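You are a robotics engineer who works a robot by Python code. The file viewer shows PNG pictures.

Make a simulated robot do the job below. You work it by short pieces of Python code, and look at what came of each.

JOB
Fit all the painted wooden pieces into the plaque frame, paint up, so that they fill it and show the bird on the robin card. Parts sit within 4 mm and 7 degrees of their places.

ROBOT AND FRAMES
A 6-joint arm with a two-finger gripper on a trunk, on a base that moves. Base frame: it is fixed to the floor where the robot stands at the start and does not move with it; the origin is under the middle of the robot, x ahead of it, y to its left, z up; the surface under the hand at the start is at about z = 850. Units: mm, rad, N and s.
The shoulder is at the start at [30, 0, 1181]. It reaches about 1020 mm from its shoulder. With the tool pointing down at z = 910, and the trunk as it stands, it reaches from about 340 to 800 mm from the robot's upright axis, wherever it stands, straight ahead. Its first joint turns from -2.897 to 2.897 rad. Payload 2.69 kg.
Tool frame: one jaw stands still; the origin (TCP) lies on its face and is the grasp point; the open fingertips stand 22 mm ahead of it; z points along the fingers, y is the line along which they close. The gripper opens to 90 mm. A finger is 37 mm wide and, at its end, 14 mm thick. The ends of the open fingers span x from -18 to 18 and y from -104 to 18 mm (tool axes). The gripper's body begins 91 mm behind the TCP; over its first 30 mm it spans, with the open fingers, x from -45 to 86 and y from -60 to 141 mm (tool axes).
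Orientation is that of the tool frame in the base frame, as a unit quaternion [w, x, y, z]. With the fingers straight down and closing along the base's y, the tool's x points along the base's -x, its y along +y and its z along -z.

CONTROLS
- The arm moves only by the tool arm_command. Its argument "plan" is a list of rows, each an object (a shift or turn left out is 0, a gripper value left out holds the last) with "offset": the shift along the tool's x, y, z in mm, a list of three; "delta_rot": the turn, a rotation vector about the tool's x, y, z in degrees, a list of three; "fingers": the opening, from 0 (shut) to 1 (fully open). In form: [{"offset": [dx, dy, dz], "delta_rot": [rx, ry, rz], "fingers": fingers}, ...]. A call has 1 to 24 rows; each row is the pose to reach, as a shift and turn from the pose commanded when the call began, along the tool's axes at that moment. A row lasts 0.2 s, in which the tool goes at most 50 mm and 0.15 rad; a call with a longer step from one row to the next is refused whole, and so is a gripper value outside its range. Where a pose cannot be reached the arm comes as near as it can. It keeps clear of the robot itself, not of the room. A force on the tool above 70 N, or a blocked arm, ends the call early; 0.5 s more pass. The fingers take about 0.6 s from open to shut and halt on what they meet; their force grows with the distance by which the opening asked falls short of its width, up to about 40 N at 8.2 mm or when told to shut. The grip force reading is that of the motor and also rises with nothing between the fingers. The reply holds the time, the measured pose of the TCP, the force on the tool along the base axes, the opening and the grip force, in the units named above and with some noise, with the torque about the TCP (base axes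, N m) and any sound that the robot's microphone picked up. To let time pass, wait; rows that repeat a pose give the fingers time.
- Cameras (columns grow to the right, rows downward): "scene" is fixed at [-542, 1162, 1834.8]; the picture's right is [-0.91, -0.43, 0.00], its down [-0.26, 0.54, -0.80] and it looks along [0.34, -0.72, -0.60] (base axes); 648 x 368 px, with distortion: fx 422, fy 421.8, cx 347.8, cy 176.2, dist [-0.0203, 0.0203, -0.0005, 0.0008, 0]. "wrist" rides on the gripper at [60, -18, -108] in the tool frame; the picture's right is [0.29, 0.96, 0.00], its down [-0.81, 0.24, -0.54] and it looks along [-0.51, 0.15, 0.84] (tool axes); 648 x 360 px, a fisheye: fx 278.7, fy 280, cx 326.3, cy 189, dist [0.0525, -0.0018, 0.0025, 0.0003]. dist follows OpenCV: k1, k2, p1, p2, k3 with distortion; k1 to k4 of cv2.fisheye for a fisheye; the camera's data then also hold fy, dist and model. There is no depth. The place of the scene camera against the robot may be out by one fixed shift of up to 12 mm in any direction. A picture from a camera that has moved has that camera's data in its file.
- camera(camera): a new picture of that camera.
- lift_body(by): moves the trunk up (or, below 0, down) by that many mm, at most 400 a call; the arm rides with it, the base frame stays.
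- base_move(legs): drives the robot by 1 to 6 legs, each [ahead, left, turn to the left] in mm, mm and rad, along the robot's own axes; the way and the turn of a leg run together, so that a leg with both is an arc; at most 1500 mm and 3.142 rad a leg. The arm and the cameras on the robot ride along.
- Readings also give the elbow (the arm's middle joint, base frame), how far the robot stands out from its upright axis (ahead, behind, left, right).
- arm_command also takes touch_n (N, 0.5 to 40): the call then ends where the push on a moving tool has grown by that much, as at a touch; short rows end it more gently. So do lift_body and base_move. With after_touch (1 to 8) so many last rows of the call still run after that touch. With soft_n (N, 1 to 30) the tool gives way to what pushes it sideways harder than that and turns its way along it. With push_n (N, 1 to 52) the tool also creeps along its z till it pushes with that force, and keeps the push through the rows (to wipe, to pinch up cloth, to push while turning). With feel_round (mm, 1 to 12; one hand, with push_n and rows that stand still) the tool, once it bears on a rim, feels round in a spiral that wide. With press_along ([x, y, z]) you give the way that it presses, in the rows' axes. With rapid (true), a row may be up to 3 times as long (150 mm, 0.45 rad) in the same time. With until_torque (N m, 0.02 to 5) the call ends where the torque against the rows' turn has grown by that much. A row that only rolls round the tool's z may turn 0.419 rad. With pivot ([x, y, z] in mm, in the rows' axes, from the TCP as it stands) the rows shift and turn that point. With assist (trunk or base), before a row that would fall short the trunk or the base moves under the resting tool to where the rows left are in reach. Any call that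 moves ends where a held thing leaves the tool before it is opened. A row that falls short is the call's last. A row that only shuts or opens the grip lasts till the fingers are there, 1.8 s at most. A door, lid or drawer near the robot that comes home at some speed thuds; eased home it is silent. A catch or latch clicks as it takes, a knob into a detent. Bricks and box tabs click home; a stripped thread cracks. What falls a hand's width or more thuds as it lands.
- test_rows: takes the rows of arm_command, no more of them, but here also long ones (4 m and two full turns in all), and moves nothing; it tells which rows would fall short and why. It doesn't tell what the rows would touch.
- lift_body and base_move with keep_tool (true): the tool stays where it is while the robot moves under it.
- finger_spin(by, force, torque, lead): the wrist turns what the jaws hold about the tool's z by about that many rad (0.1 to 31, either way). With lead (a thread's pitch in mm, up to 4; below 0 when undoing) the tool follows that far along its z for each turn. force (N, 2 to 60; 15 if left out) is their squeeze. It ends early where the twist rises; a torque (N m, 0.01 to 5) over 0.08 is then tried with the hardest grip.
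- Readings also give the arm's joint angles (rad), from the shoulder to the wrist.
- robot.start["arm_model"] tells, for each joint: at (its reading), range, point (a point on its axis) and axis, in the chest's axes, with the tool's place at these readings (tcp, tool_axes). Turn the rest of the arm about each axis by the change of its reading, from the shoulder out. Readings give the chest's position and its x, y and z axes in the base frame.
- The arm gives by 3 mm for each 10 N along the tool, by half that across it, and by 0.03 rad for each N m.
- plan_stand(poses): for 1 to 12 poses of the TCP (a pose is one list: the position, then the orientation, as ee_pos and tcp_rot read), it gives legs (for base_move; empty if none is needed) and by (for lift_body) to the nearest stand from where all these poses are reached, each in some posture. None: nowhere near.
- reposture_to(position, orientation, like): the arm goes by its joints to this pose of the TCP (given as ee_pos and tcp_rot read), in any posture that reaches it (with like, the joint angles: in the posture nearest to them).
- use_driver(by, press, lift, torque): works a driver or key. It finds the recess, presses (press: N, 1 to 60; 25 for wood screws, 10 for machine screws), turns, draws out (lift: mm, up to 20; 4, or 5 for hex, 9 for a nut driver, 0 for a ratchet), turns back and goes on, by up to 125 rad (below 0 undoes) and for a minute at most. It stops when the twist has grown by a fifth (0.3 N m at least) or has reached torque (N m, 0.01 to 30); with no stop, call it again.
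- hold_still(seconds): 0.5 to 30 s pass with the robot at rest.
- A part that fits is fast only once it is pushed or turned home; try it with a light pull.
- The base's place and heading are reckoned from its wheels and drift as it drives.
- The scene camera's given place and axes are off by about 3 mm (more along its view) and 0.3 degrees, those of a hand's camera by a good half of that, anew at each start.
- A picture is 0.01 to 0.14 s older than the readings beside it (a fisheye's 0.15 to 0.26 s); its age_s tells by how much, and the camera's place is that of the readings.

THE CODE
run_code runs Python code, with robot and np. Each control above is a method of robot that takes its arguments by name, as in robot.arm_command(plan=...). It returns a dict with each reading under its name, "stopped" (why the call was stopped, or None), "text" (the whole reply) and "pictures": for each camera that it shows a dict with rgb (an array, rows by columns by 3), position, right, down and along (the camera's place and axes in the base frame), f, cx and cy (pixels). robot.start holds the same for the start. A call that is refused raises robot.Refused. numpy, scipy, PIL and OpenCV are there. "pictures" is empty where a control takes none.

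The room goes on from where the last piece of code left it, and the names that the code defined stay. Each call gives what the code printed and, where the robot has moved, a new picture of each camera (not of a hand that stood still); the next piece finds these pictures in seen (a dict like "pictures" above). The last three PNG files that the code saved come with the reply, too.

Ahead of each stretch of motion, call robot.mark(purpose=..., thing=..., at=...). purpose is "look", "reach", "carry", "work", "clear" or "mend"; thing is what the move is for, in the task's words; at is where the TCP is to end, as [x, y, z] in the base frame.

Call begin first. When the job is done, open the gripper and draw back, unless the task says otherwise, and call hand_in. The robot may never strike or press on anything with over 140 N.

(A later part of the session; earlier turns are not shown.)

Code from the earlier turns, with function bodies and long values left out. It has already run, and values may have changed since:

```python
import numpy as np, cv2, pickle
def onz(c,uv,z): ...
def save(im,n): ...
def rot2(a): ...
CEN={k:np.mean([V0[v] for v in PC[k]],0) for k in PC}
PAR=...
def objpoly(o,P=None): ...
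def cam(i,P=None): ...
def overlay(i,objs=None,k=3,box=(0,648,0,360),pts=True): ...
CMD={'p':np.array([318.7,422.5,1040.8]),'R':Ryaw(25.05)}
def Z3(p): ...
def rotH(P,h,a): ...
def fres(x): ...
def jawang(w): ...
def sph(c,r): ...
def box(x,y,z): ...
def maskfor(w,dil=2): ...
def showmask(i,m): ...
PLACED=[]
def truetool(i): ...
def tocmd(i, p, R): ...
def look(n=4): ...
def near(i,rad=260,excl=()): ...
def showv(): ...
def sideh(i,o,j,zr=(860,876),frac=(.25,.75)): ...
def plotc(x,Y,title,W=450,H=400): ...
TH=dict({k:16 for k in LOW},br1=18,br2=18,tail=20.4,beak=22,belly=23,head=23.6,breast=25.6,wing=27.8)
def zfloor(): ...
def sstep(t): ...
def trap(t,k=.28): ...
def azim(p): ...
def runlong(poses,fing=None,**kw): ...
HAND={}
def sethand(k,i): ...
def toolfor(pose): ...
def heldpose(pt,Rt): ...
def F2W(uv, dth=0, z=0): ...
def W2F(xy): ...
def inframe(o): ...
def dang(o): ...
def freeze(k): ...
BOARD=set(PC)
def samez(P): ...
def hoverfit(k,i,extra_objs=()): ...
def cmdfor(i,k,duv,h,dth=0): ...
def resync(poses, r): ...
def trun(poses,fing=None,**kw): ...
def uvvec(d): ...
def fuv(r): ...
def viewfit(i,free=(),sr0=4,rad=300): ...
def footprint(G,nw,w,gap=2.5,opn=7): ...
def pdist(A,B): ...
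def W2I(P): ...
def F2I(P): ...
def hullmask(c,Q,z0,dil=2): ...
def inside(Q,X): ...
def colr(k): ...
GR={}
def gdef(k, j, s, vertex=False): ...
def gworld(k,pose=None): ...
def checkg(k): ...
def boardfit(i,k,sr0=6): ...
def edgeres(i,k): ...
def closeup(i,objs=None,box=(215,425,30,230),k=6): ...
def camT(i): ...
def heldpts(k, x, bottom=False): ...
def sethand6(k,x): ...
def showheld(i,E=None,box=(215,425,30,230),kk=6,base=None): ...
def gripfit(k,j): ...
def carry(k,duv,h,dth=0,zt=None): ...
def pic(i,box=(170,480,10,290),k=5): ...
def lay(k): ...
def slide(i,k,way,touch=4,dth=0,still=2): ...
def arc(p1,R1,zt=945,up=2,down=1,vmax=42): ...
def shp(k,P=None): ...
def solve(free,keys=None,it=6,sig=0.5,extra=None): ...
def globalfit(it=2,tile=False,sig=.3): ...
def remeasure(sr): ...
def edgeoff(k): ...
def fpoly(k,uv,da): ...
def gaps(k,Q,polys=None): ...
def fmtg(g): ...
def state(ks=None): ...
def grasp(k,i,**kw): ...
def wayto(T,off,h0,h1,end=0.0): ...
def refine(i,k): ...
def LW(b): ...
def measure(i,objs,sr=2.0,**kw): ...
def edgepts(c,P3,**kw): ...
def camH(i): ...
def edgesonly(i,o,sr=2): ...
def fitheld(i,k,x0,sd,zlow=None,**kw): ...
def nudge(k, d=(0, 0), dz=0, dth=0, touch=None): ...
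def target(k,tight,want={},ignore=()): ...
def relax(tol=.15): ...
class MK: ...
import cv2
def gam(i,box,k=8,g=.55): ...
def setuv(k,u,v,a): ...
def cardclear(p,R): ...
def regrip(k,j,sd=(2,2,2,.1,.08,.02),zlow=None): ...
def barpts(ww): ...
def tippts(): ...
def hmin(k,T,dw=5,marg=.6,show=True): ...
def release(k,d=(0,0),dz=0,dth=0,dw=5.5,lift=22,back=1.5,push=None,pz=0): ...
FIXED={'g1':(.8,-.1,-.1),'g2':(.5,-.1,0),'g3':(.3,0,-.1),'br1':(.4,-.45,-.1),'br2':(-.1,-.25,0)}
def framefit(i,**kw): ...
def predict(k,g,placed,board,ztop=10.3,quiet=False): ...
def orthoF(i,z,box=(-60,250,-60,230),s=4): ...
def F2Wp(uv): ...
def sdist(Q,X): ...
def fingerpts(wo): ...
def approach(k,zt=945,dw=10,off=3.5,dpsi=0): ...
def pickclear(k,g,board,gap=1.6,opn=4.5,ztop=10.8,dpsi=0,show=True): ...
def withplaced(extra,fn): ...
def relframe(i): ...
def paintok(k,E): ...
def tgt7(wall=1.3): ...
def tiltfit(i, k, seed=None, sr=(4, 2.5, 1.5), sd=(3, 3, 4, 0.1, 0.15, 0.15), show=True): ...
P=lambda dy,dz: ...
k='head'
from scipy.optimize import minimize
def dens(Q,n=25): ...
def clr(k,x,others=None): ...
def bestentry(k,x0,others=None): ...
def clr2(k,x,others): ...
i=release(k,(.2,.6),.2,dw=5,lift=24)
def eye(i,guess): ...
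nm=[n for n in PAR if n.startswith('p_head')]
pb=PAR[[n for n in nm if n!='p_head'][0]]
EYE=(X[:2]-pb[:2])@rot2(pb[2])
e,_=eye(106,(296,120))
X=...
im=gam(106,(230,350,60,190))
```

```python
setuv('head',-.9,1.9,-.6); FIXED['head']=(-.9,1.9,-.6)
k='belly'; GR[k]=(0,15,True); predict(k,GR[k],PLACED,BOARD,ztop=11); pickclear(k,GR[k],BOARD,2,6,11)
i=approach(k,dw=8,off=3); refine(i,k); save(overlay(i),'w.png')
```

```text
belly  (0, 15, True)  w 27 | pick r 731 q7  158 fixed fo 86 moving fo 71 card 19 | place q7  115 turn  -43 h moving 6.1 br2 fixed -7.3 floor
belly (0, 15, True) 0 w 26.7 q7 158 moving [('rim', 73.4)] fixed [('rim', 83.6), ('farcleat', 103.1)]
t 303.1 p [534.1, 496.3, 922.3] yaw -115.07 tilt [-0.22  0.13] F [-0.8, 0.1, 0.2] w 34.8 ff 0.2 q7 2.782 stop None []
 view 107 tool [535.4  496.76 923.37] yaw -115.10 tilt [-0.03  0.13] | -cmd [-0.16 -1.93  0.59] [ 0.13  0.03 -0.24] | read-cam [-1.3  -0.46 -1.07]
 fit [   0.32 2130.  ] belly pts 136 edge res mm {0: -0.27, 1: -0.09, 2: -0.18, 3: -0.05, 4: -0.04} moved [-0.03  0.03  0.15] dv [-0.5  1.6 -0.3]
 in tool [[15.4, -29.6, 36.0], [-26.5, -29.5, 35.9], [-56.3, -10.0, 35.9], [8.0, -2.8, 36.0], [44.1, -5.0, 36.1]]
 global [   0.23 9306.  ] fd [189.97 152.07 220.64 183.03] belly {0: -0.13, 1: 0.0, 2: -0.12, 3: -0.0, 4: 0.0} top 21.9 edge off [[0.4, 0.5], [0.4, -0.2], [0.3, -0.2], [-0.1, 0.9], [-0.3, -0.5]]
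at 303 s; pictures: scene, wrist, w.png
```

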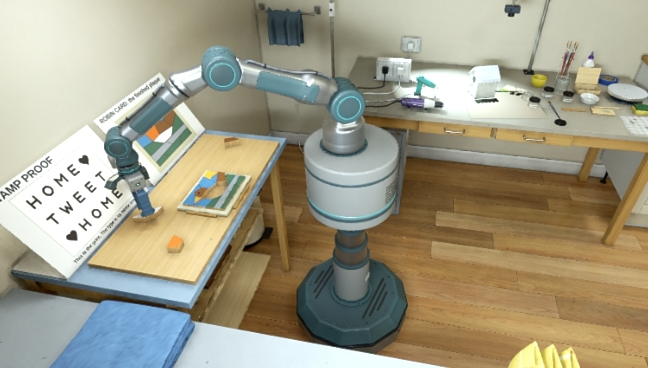

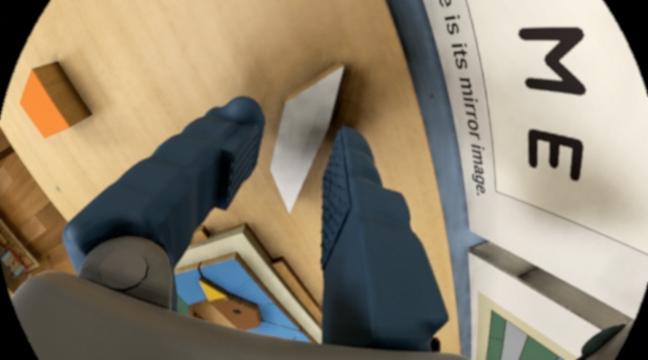

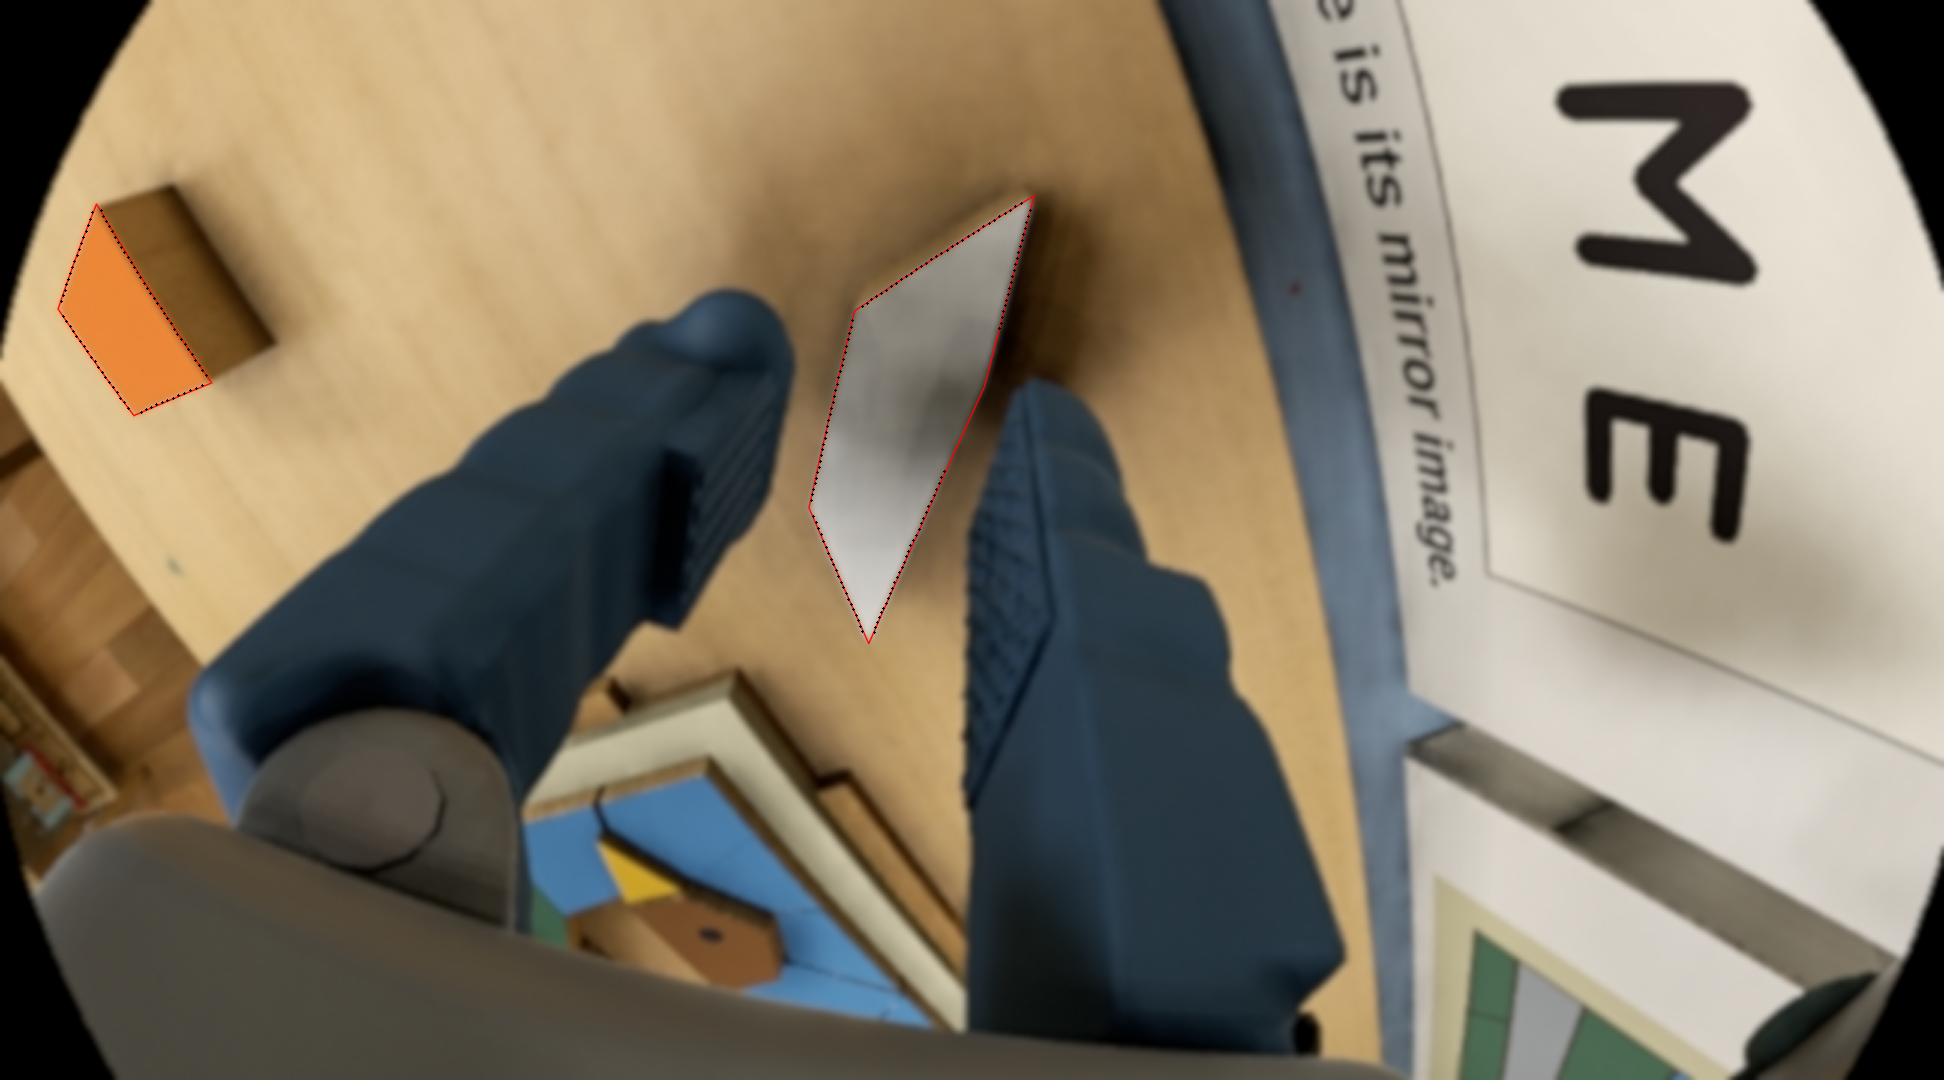

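```python
TH['belly']=22
j=grasp(k,i,ztop=10.5,gap=2,sq=3.8)
```

```text
t 305.4 p [533.1, 497.1, 897.0] yaw -115.00 tilt [-0.16  0.04] F [-0.7, 0.2, -0.8] w 24.6 ff 8.5 q7 2.784 stop None []
 view 108 tool [535.23 499.64 898.6 ] yaw -115.12 tilt [-0.11  0.12] | -cmd [0.26 0.17 1.73] [ 0.19  0.09 -0.36] | read-cam [-2.13 -2.54 -1.6 ]
 held [  0.26 114.  ] {0: -0.17, 1: 0.29, 2: 0.06, 3: 0.06, 4: 0.07} in tool [[14.8, -25.3, 11.2], [-27.1, -25.3, 11.2], [-57.1, -6.1, 11.1], [7.3, 1.3, 11.1], [43.4, -0.7, 11.2]]
 grip: rms 0.10 n 116 t [  1.23 -12.54 -10.74] roll,pitch [-1.9 -0.6] sd [0.1  0.04 0.22] [0.1 0.8 0.2] top z [10.5 10.1 10.4 11.3 11.6]
at 305 s; pictures: scene, wrist, w.png
```

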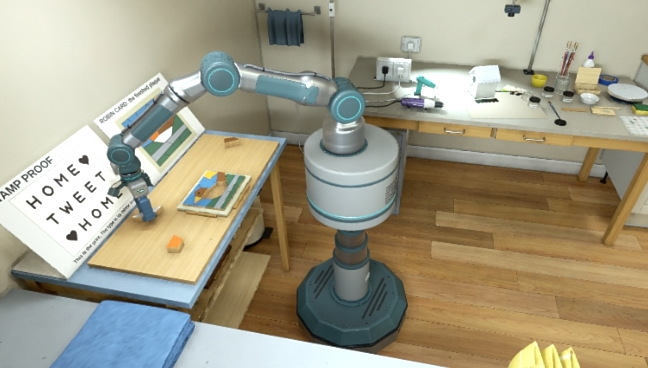

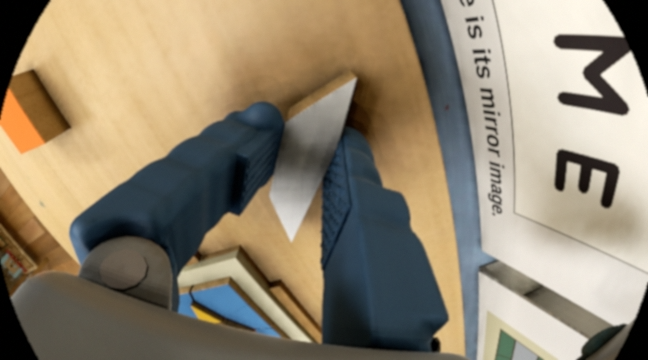

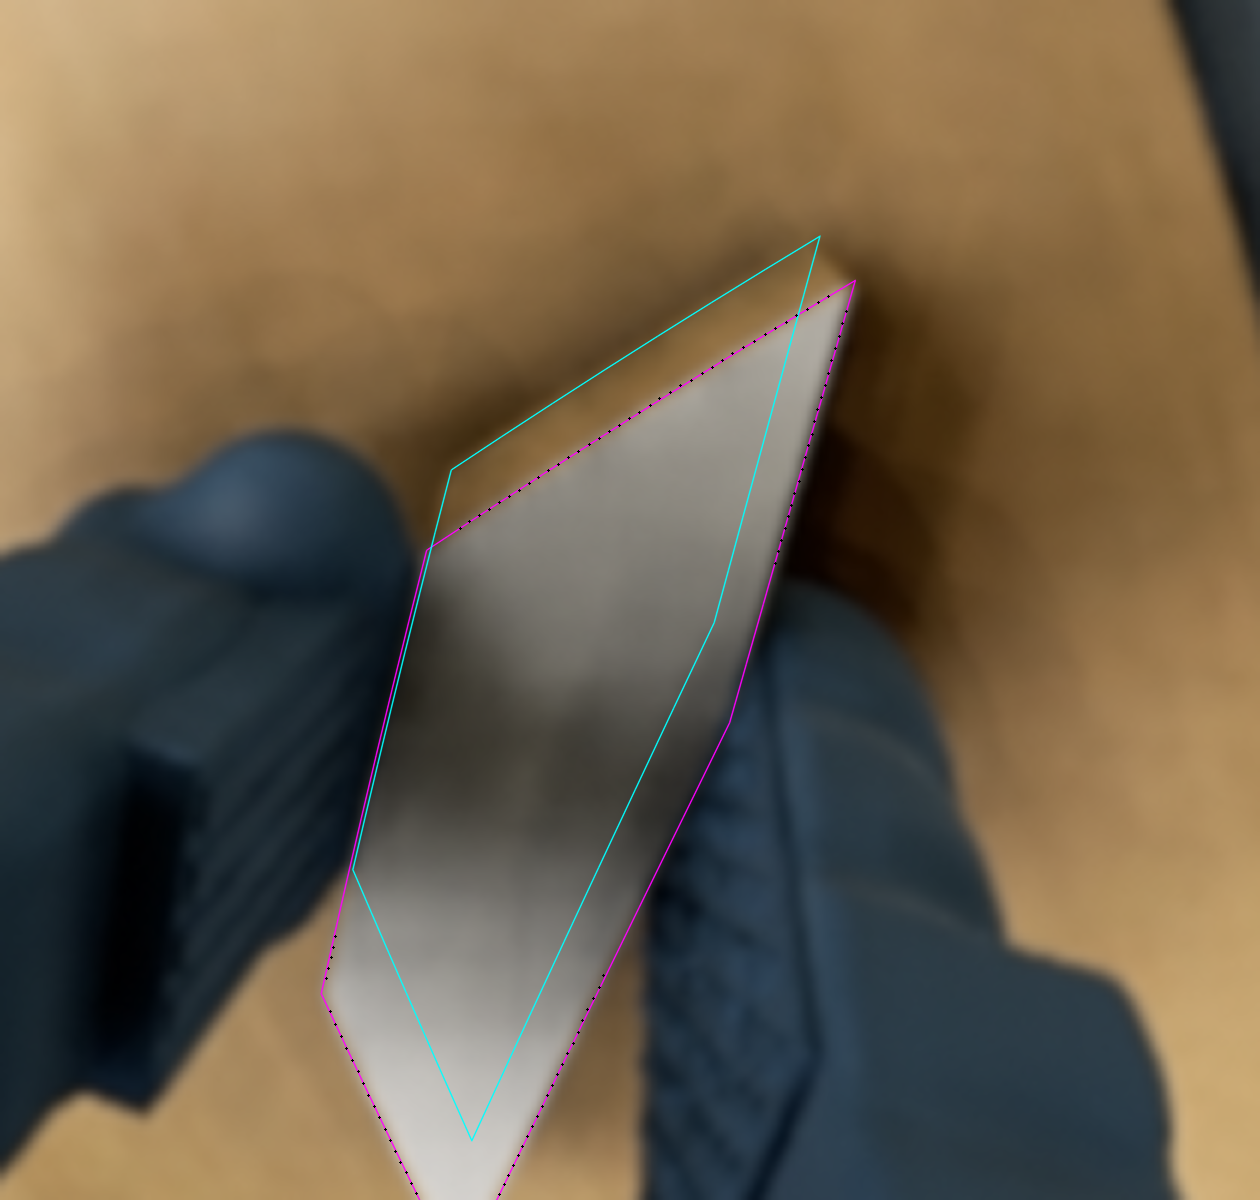

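```python
NB=['s1','g4','br1','br2','g5','tail']
xe=bestentry(k,[1.3,1.9,0],NB); print(xe.round(2),clr(k,xe))
for x_ in ([1.3,1.9,0],[1.5,2.5,-1],[.7,-.2,0]): print(x_,clr(k,x_))
def pathclear(k,duv,h,dth,zt):
    pt,Rt=toolfor(F2W(CEN[k]+duv,np.radians(dth),zfloor()+TH[k]+h)); out=[]
    ps=[(CMD['p'],CMD['R'])]+arc(pt,Rt,zt=zt)
    for (pa,Ra),(pb,Rb) in zip(ps[:-1],ps[1:]):
        for f_ in (.5,1):
            p_=pa+(pb-pa)*f_; hp=heldpose(p_,Rb); Q=dens(shp(k)@rot2(hp[2]).T+hp[:2],10); zb=hp[3]-TH[k]; m=[(99,'')]
            for o in PLACED+list(BOARD)+['fo']:
                if sdist(objpoly(o)[:,:2],Q).min()<4: m.append((round(zb-objpoly(o)[0,2],1),o))
            out.append(min(m))
    return [(float(a),b) for a,b in out if a<15]
print(pathclear(k,xe[:2],23,xe[2],942))
```

```text
code155:12: RuntimeWarning: divide by zero encountered in log
  f=lambda x:np.log(sum(np.exp(-3*d) for d in clr2(k,x,others)))
scipy/optimize/_optimize.py:869: RuntimeWarning: invalid value encountered in subtract
  np.max(np.abs(fsim[0] - fsim[1:])) <= fatol):
[ 139.41  380.42 -439.58] {}
[1.3, 1.9, 0] {'br1': 2.22, 'br2': 1.86, 'g4': 2.78, 'g5': 1.57, 's1': 1.57, 'tail': 0.9}
[1.5, 2.5, -1] {'br1': 2.98, 'br2': 2.02, 'g4': 3.6, 'g5': 1.58, 's1': 2.19, 'tail': 1.22}
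[0.7, -0.2, 0] {'br1': 0.12, 'br2': -0.24, 'g4': 0.8, 'g5': 0.12, 's1': 0.66, 'tail': 3.06}
Traceback (most recent call last):
  File "code163", line 14, in <module>
    print(pathclear(k,xe[:2],23,xe[2],942))
          ~~~~~~~~~^^^^^^^^^^^^^^^^^^^^^^^
  File "code163", line 6, in pathclear
    ps=[(CMD['p'],CMD['R'])]+arc(pt,Rt,zt=zt)
                             ~~~^^^^^^^^^^^^^
  File "code35", line 15, in arc
    ps=_arc(p1,R1,zt,up,down,vmax); p1=np.array(p1,float)
  File "code23", line 12, in arc
    assert abs(y1-azim(p1))<169,(y1,azim(p1))
           ^^^^^^^^^^^^^^^^^^^^
AssertionError: (np.float64(-155.61794848527518), np.float64(17.7568374807557))
at 305 s; pictures: none, as the robot has not moved
```

```python
def bestentry(k,x0,others=None):
    x0=np.array(x0,float); f=lambda x:np.log(sum(np.exp(-3*d) for d in clr2(k,x,others)))+.03*((x-x0)**2).sum()
    r=minimize(f,x0,method='Nelder-Mead',bounds=[(a-3,a+3) for a in x0],options=dict(initial_simplex=x0+np.vstack([np.zeros(3),np.eye(3)*.7]),xatol=.05,fatol=.01)); return r.x
xe=bestentry(k,[1.3,1.9,0],NB); print(xe.round(2),clr(k,xe))
for x_ in ([.3,3.5,-2.5],[0,4,-2],[.5,3,-1.5],[0,5,-3]): print(x_,clr(k,x_))
print(pathclear(k,np.array([.6,3]),23,-1.5,942))
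```

```text
[ 0.34  4.03 -2.98] {'br1': 4.74, 'br2': 2.68, 'g4': 4.15, 'g5': 1.77, 's1': 1.96, 'tail': 1.75}
[0.3, 3.5, -2.5] {'br1': 4.14, 'br2': 2.35, 'g4': 3.68, 'g5': 1.75, 's1': 1.67, 'tail': 1.82}
[0, 4, -2] {'br1': 4.57, 'br2': 3.07, 'g4': 3.82, 'g5': 2.77, 's1': 1.27, 'tail': 0.98}
[0.5, 3, -1.5] {'br1': 3.52, 'br2': 2.29, 'g4': 3.35, 'g5': 2.09, 's1': 1.44, 'tail': 1.33}
[0, 5, -3] {'br1': 5.69, 'br2': 3.63, 'g4': 4.65, 'g5': 2.75, 's1': 1.78, 'tail': 0.92}
[(13.4, 'head'), (13.4, 'head'), (13.4, 'head'), (13.4, 'head'), (12.2, 'head'), (10.0, 'tail'), (7.5, 'tail'), (5.1, 'tail'), (4.1, 'tail'), (3.1, 'tail'), (3.0, 'tail'), (2.8, 'tail'), (2.8, 'tail'), (2.8, 'tail')]
at 305 s; pictures: none, as the robot has not moved
```

```python
i=carry(k,np.array([.4,3.6]),23,-2.5,zt=940); pic(i); print(clr(k,[*HAND['uv'],HAND['da']]))
```

```text
t 308.3 p [384.3, 306.6, 927.2] yaw -78.80 tilt [-0.1   0.23] F [-0.1, 0.1, -0.8] w 24.6 ff 8.6 q7 2.075 stop None []
 view 109 tool [385.85 306.85 928.27] yaw -78.79 tilt [-0.19  0.15] | -cmd [-0.96 -1.25  0.63] [ 0.15  0.19 -0.25] | read-cam [-1.55 -0.25 -1.07]
 frame fit [  0.39 795.  ] dv [-1.  -1.5 -0.5] [ 0.17 -0.12 -0.09]
  g1 [ 0.8 -0. ] -0.1°(29); g3 [0.3 0.1] -0.1°(11); g2 [ 0.5 -0. ] 0.0°(23); br1 [ 0.4 -0.4] -0.1°(102); br2 [-0.1 -0.2] 0.0°(50); g4 [ 0.4 -0.3] -0.2°(61); g5 [ 1.1 -0.1] 0.0°(23); s1 [0.  0.1] -0.2°(78); s2 [0.1 2.5] -0.1°(50); s3 [-1.6  2.5] 0.0°(28); s4 [-1.6  2.8] -0.3°(35); s6 [0.6 2.7] -0.2°(16); tail [0.8 3.3] 0.0°(11); s5 [0.5 2.7] -0.4°(3); beak [-2.2  1.5] 0.1°(49); head [-0.9  1.9] -0.6°(106)
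  held belly rms 0.22 n 115 slip [-0.04  0.01 -0.04] roll,pitch [-1.8 -0.9] | underside uv [2.31 1.25] ang -2.74 above floor 22.8
  gaps 0-br1:2.4/2.0 0-br2:1.8/0.0 1-g5:-0.2/-1.4 4-g4:4.9/3.3
{'br1': 2.03, 'br2': 0.0, 'g4': 3.33, 'g5': -1.41, 's1': 3.41, 'tail': 3.93}
at 308 s; pictures: scene, wrist, w.png
```

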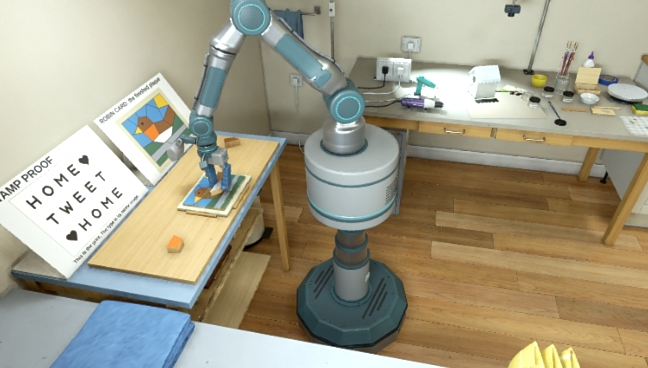

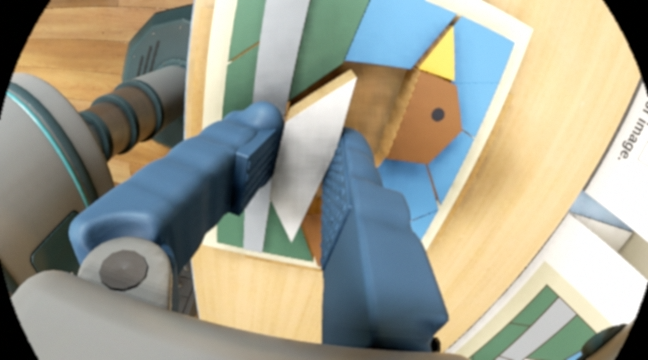

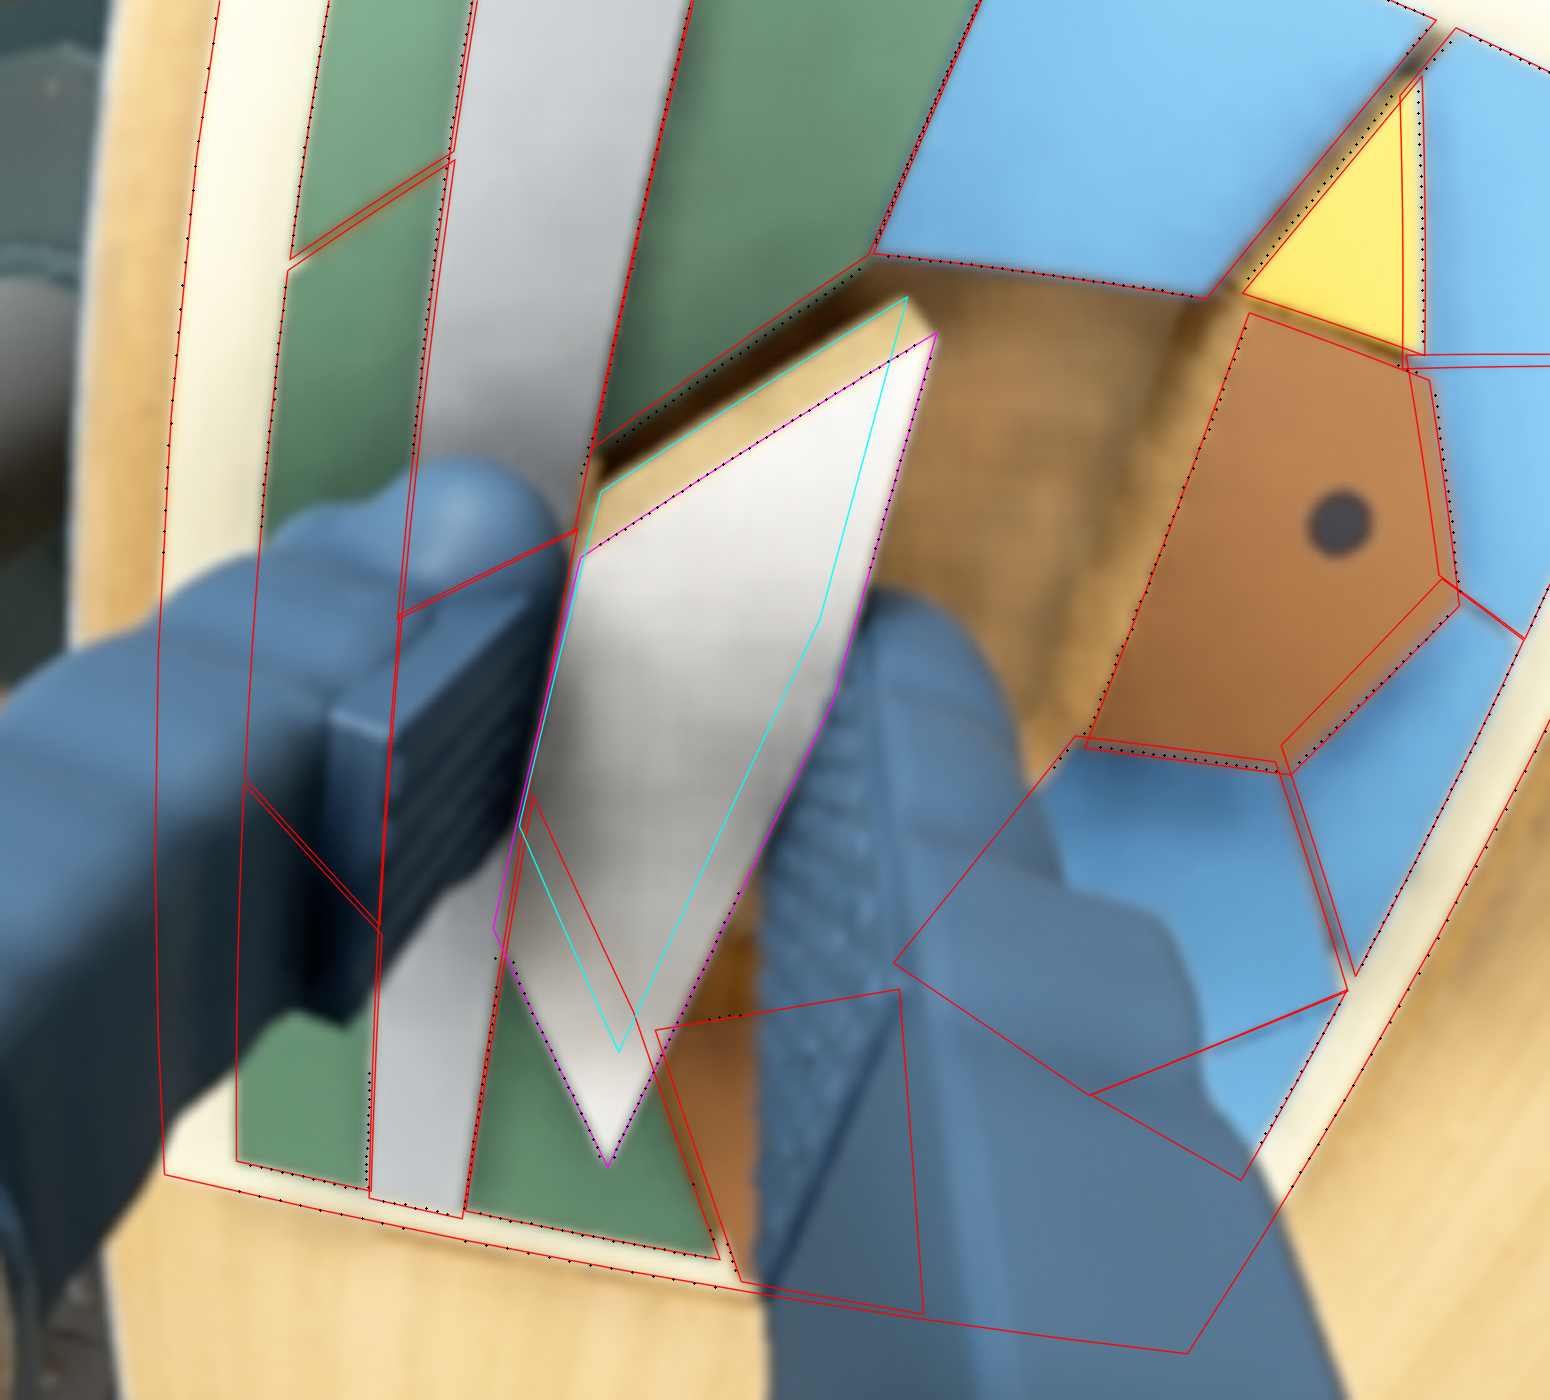

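```python
i=slide(i,k,[((1.2,3.0),22.5,-2.5),((.7,3.8),21.5,-2.5),((.7,3.8),19,-2.5),((.7,3.8),17.5,-2.5)],touch=3,still=1); pic(i); print(clr(k,[*HAND['uv'],HAND['da']]))
```

```text
t 309.5 p [387.5, 308.0, 921.8] yaw -78.80 tilt [-0.04 -0.41] F [0.0, -0.2, -1.5] w 24.6 ff 8.4 q7 2.1 stop None []
  F uvz [ 0.19 -0.05 -1.5 ] T [-0.04, 0.02, 0.01]
 view 110 tool [387.43 309.6  922.11] yaw -78.87 tilt [-0.11 -0.27] | -cmd [-1.42 -0.79 -0.22] [ 0.04  0.18 -0.57] | read-cam [ 0.07 -1.6  -0.31]
 frame fit [  0.41 825.  ] dv [-0.9 -0.9  0.2] [ 0.06 -0.17 -0.03]
  g1 [ 0.8 -0. ] -0.1°(31); g3 [0.3 0.1] -0.1°(11); g2 [ 0.5 -0. ] 0.0°(23); br1 [ 0.4 -0.4] -0.1°(102); br2 [-0.1 -0.2] 0.0°(61); g4 [ 0.4 -0.3] -0.2°(64); g5 [ 1.1 -0.1] 0.0°(24); s1 [0.  0.1] -0.2°(82); s2 [0.1 2.5] -0.1°(52); s3 [-1.6  2.6] 0.0°(29); s4 [-1.6  2.8] -0.4°(36); s6 [0.6 2.7] -0.2°(13); tail [0.8 3.3] 0.0°(16); beak [-2.2  1.5] 0.1°(52); head [-0.9  1.9] -0.6°(110)
  held belly rms 0.10 n 118 slip [-0.    0.02  0.01] roll,pitch [-1.8 -0.9] | underside uv [-0.2   3.87] ang -2.75 above floor 17.4
  gaps 0-br1:5.0/4.5 0-br2:4.3/2.6 1-g5:3.3/2.1 4-g4:5.1/3.7
{'br1': 4.52, 'br2': 2.62, 'g4': 3.65, 'g5': 2.11, 's1': 1.32, 'tail': 1.81}
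at 310 s; pictures: scene, wrist, w.png
```

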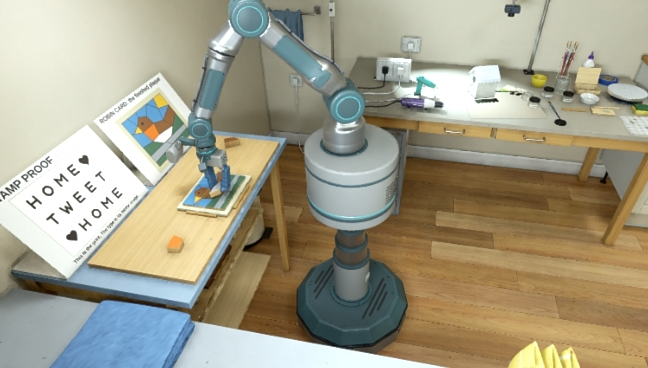

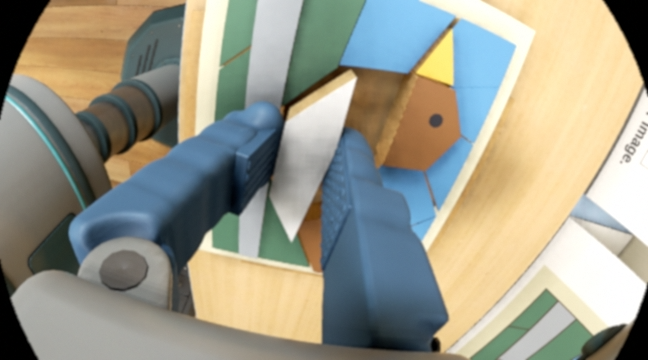

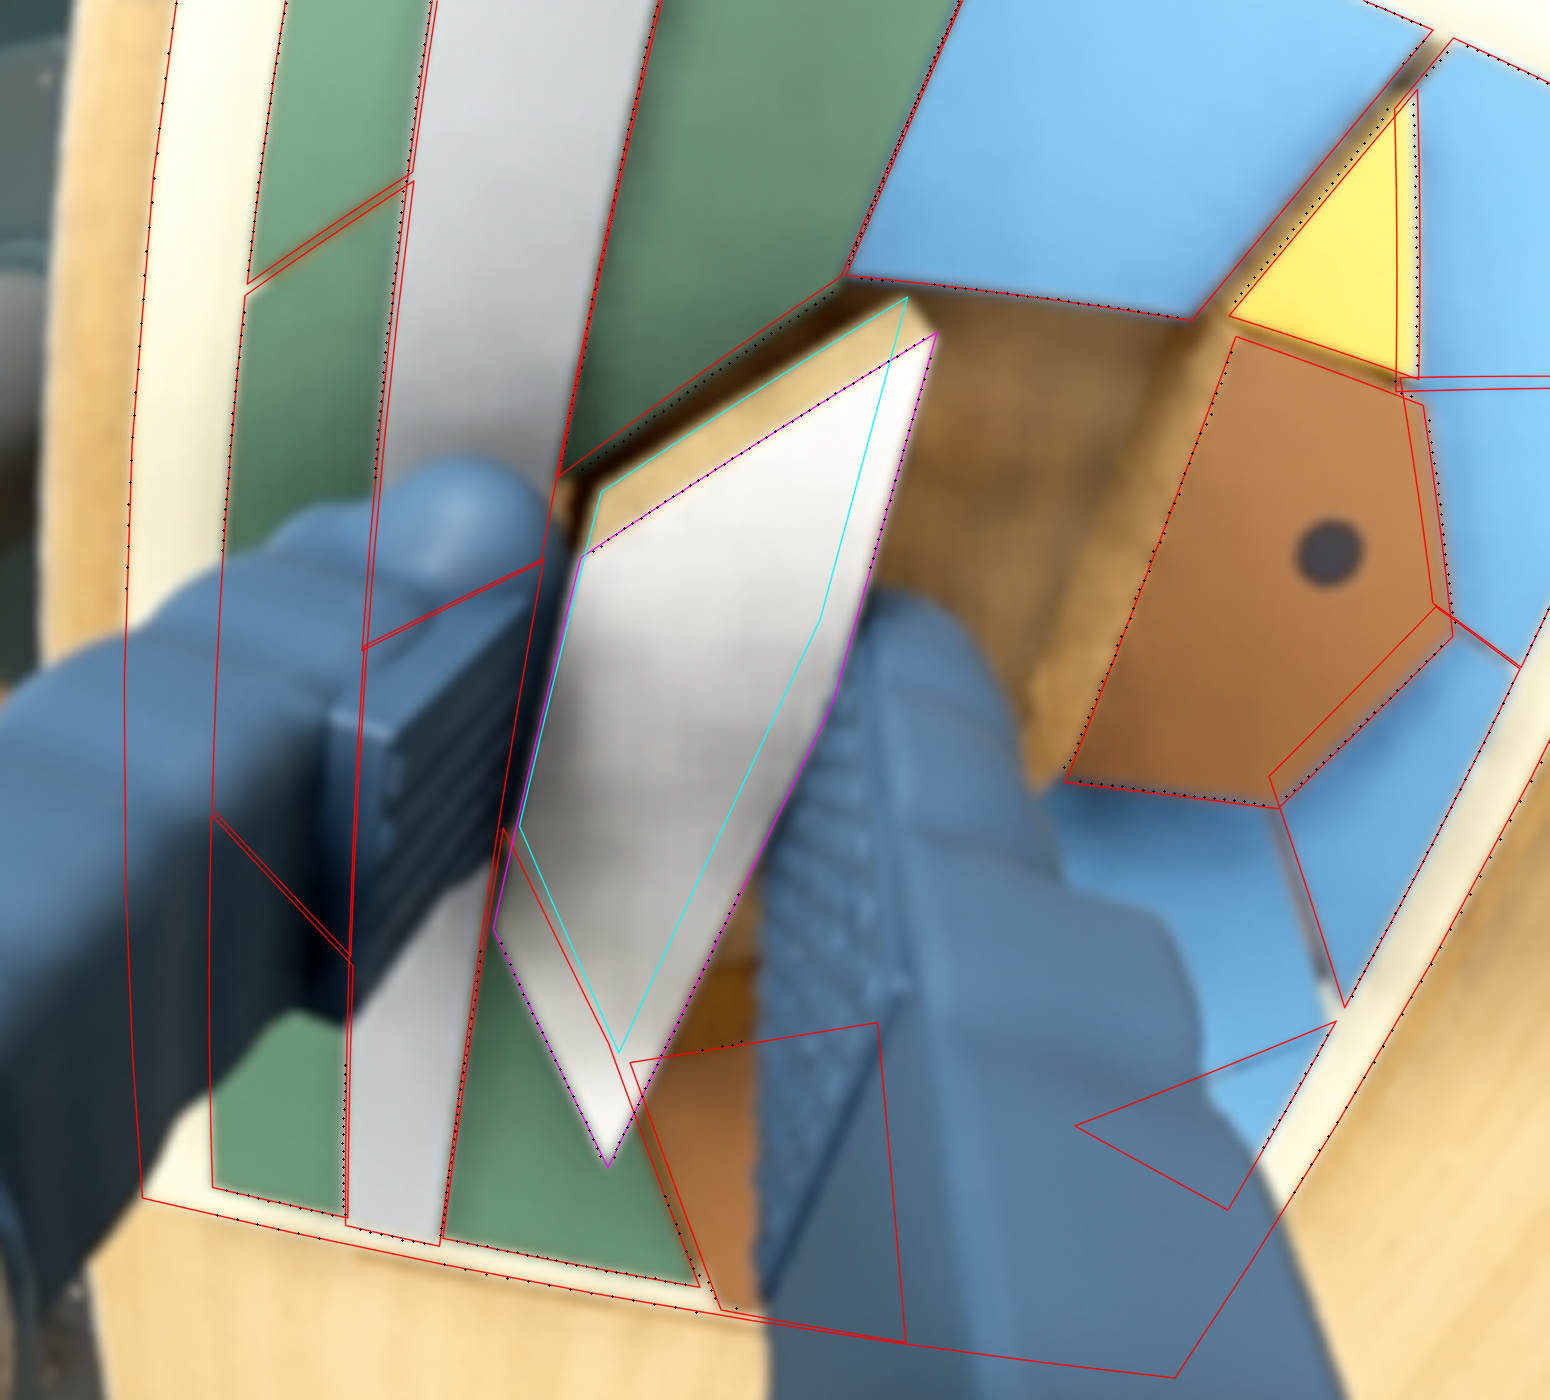

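```python
T=target(k,[0]); hm=hmin(k,np.array([.7,0,0]),marg=.8); print(hm)
i=slide(i,k,[((.3,3.8),15.5,-2.5),((.4,3.6),13,-2.4),((.6,2.6),10,-1.6),((.7,1.3),hm+.8,-.6),((.7,.3),hm,0)],touch=3,still=1); pic(i); print(clr(k,[*HAND['uv'],HAND['da']]))
```

```text
target belly [ 0.29 -0.06  0.27] 0-br1:0.2/0.2 0-br2:-0.0/0.0 1-g5:0.5/1.1 4-g4:0.4/0.8
 hmin moving 5.2 (br2) fixed -8.1 (floor)
6.006043843826705
t 310.9 p [385.3, 307.3, 911.6] yaw -75.78 tilt [-0.14 -0.18] F [0.2, -0.3, -0.5] w 24.6 ff 8.2 q7 2.033 stop None []
  F uvz [ 0.34  0.12 -0.5 ] T [0.0, -0.06, 0.01]
 view 111 tool [384.44 309.29 910.52] yaw -75.90 tilt [-0.14  0.01] | -cmd [-0.97  0.09 -0.44] [ 0.11  0.16 -0.35] | read-cam [ 0.86 -1.99  1.08]
 frame fit [  0.37 833.  ] dv [ 0.3 -1.4 -0. ] [ 0.15 -0.02 -0.24]
  g1 [ 0.8 -0. ] -0.1°(31); g3 [0.3 0.1] -0.1°(10); g2 [ 0.5 -0. ] 0.0°(24); br1 [ 0.4 -0.4] -0.1°(104); br2 [-0.1 -0.2] 0.0°(66); g4 [ 0.4 -0.3] -0.2°(37); g5 [ 1.1 -0.1] 0.0°(25); s1 [0.  0.1] -0.2°(96); s2 [0.1 2.5] -0.1°(54); s3 [-1.6  2.6] -0.0°(31); s4 [-1.6  2.8] -0.4°(37); s6 [0.6 2.7] -0.2°(10); tail [0.8 3.3] 0.0°(16); beak [-2.2  1.5] 0.1°(55); head [-0.9  1.9] -0.6°(116)
  held belly rms 0.08 n 117 slip [-0.01  0.01  0.03] roll,pitch [-1.7 -1. ] | underside uv [0.46 1.53] ang -0.00 above floor 5.5
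  gaps 0-br1:1.8/1.8 0-br2:1.6/1.5 1-g5:1.7/2.2 4-g4:1.9/2.1
{'br1': 1.84, 'br2': 1.48, 'g4': 1.95, 'g5': 1.7, 's1': 0.68, 'tail': 1.38}
at 311 s; pictures: scene, wrist, w.png
```

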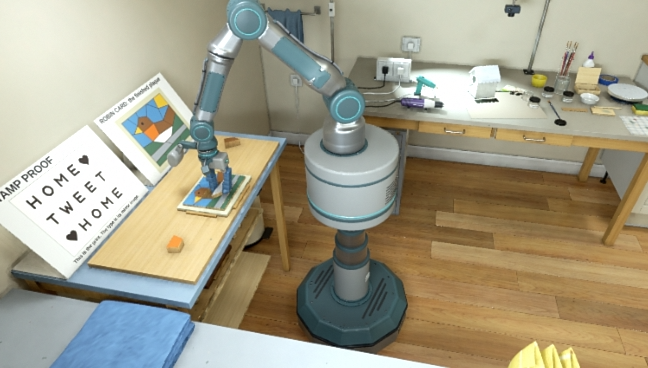

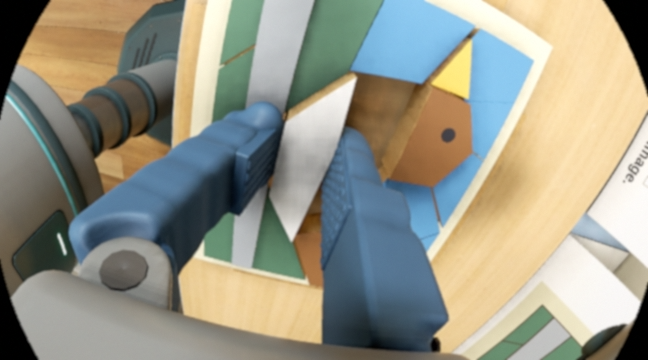

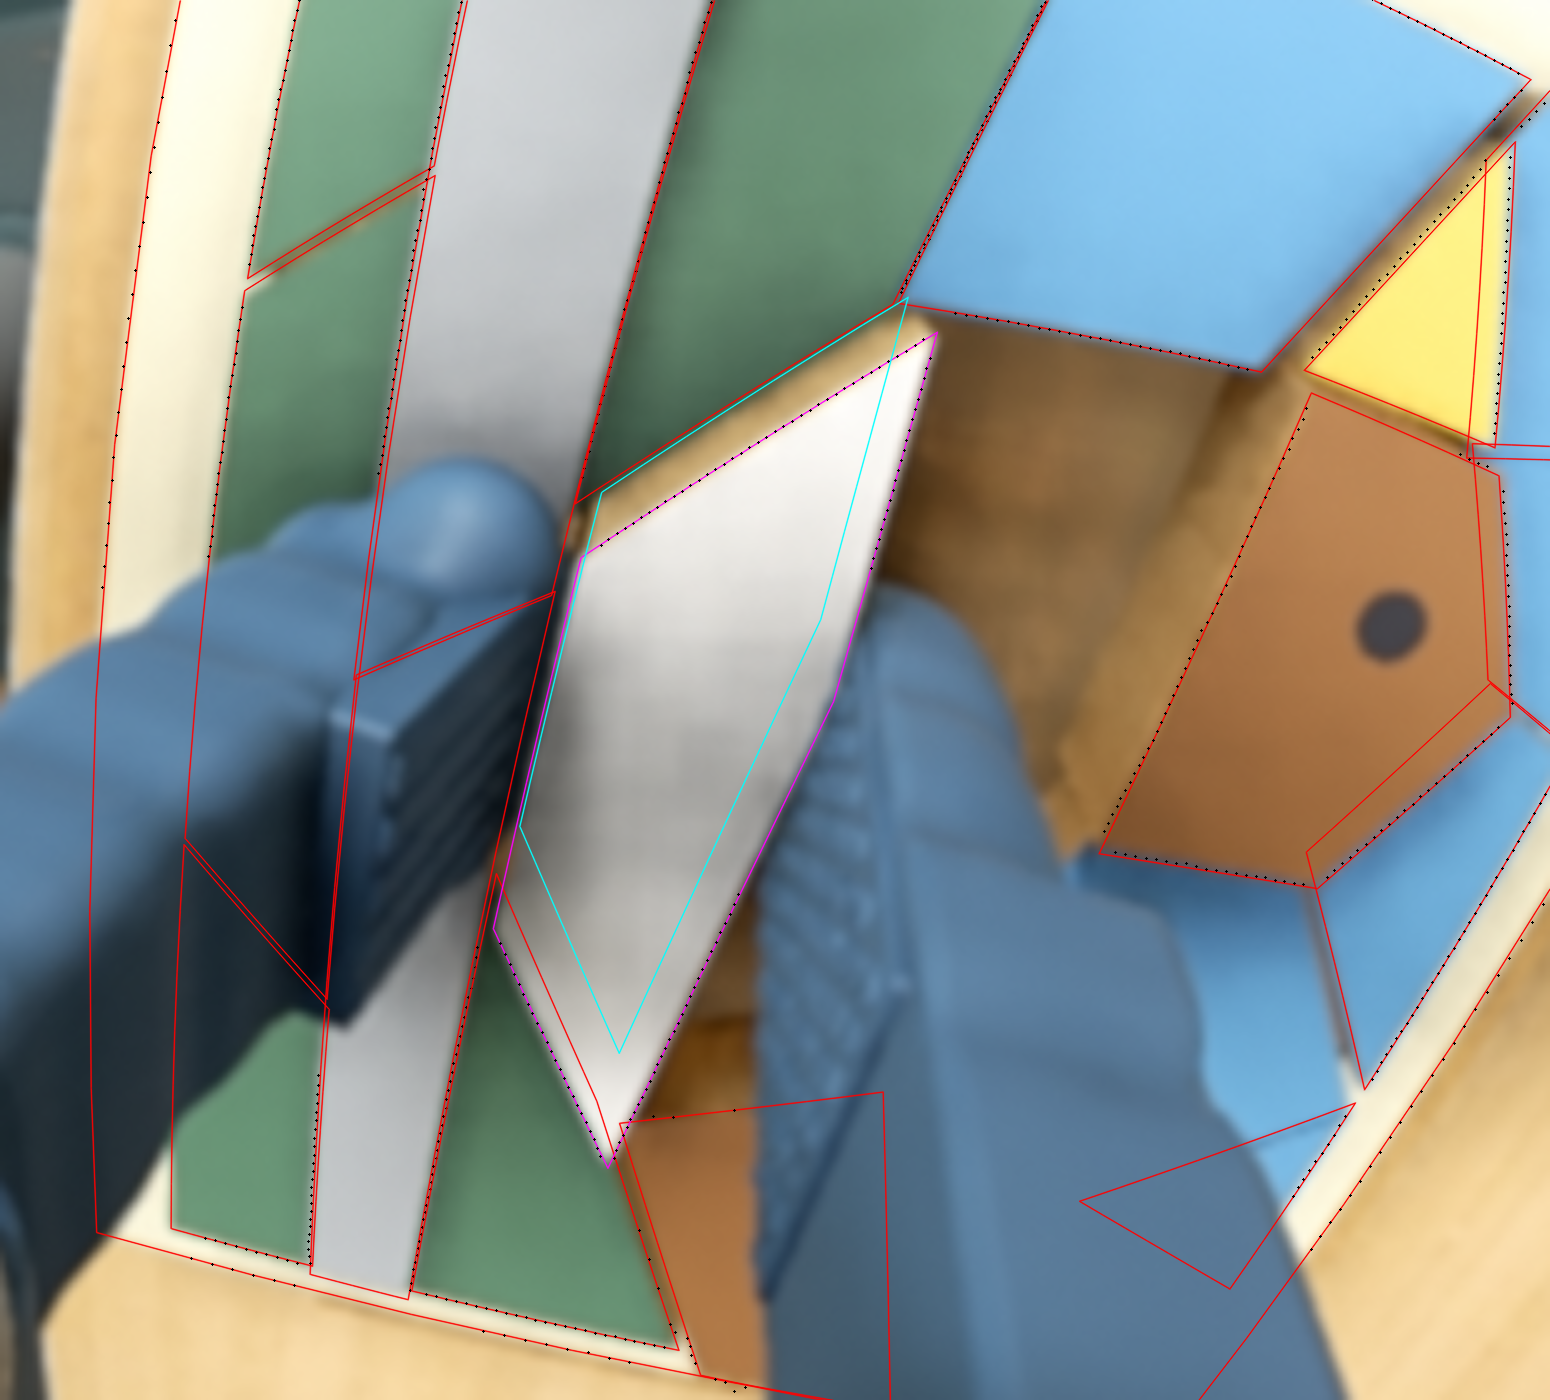

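```python
i=release(k,dw=5,lift=26,push=(.2,-1.1),pz=.3); pic(i); state(['belly']); x=tiltfit(i,k,np.array([.5,0,0]),show=False)
```

```text
t 312.3 p [383.5, 306.8, 911.3] yaw -75.78 tilt [-0.14 -0.18] F [0.3, 0.9, 0.0] w 29.9 ff 0.0 q7 2.035 stop None []
  F uvz [-0.8   0.51  0.  ]
t 313.7 p [385.5, 304.8, 937.8] yaw -75.78 tilt [-0.14 -0.18] F [-0.3, -0.2, 0.0] w 29.9 ff 0.0 q7 2.032 stop None []
 view 112 tool [385.76 307.61 935.83] yaw -75.84 tilt [-0.05  0.05] | -cmd [-0.09 -1.51 -1.43] [ 0.15  0.07 -0.29] | read-cam [-0.26 -2.81  1.97]
 frame fit [  0.36 907.  ] dv [-1.1 -0.   0.2] [ 0.11  0.07 -0.03]
  g1 [ 0.8 -0. ] -0.1°(28); g3 [0.3 0.1] -0.1°(10); g2 [ 0.5 -0. ] 0.0°(21); br1 [ 0.4 -0.4] -0.1°(94); br2 [-0.1 -0.2] 0.0°(58); g4 [ 0.4 -0.3] -0.2°(33); g5 [ 1.1 -0.1] 0.0°(23); s1 [0.  0.1] -0.2°(90); s2 [0.1 2.5] -0.1°(47); s3 [-1.6  2.5] -0.0°(27); s4 [-1.6  2.8] -0.4°(33); s6 [0.6 2.7] -0.2°(11); tail [0.8 3.3] 0.0°(19); beak [-2.2  1.5] 0.1°(46); head [-0.9  1.9] -0.6°(101); belly [ 0.5 -0.3] -0.4°(144)
 frame fit [  0.35 900.  ] dv [-1.1  0.   0.2] [ 0.1   0.06 -0.05]
  g1 [ 0.8 -0. ] -0.1°(28); g3 [0.3 0.1] -0.1°(10); g2 [ 0.5 -0. ] 0.0°(21); br1 [ 0.4 -0.4] -0.1°(94); br2 [-0.1 -0.2] 0.0°(58); g4 [ 0.4 -0.3] -0.2°(33); g5 [ 1.1 -0.1] 0.0°(23); s1 [0.  0.1] -0.2°(90); s2 [0.1 2.5] -0.1°(47); s3 [-1.6  2.5] -0.0°(27); s4 [-1.6  2.8] -0.4°(33); s6 [0.6 2.7] -0.2°(11); tail [0.8 3.3] 0.0°(19); beak [-2.2  1.5] 0.1°(46); head [-0.9  1.9] -0.6°(101); belly [ 0.3 -0.4] -0.6°(137)
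   belly [ 0.3 -0.4] -0.6° 0-br1:0.1/0.0 0-br2:-0.2/-0.7 1-g5:0.0/0.1 4-g4:0.8/0.6
belly uv [-1.5 -0.2] ang -1.1 corner heights over nominal [-2.5  1.   3.3 -2.1 -5.1] rms 0.23 [31 23 46 27 12] sd z 0.4
at 314 s; pictures: scene, wrist, w.png
```

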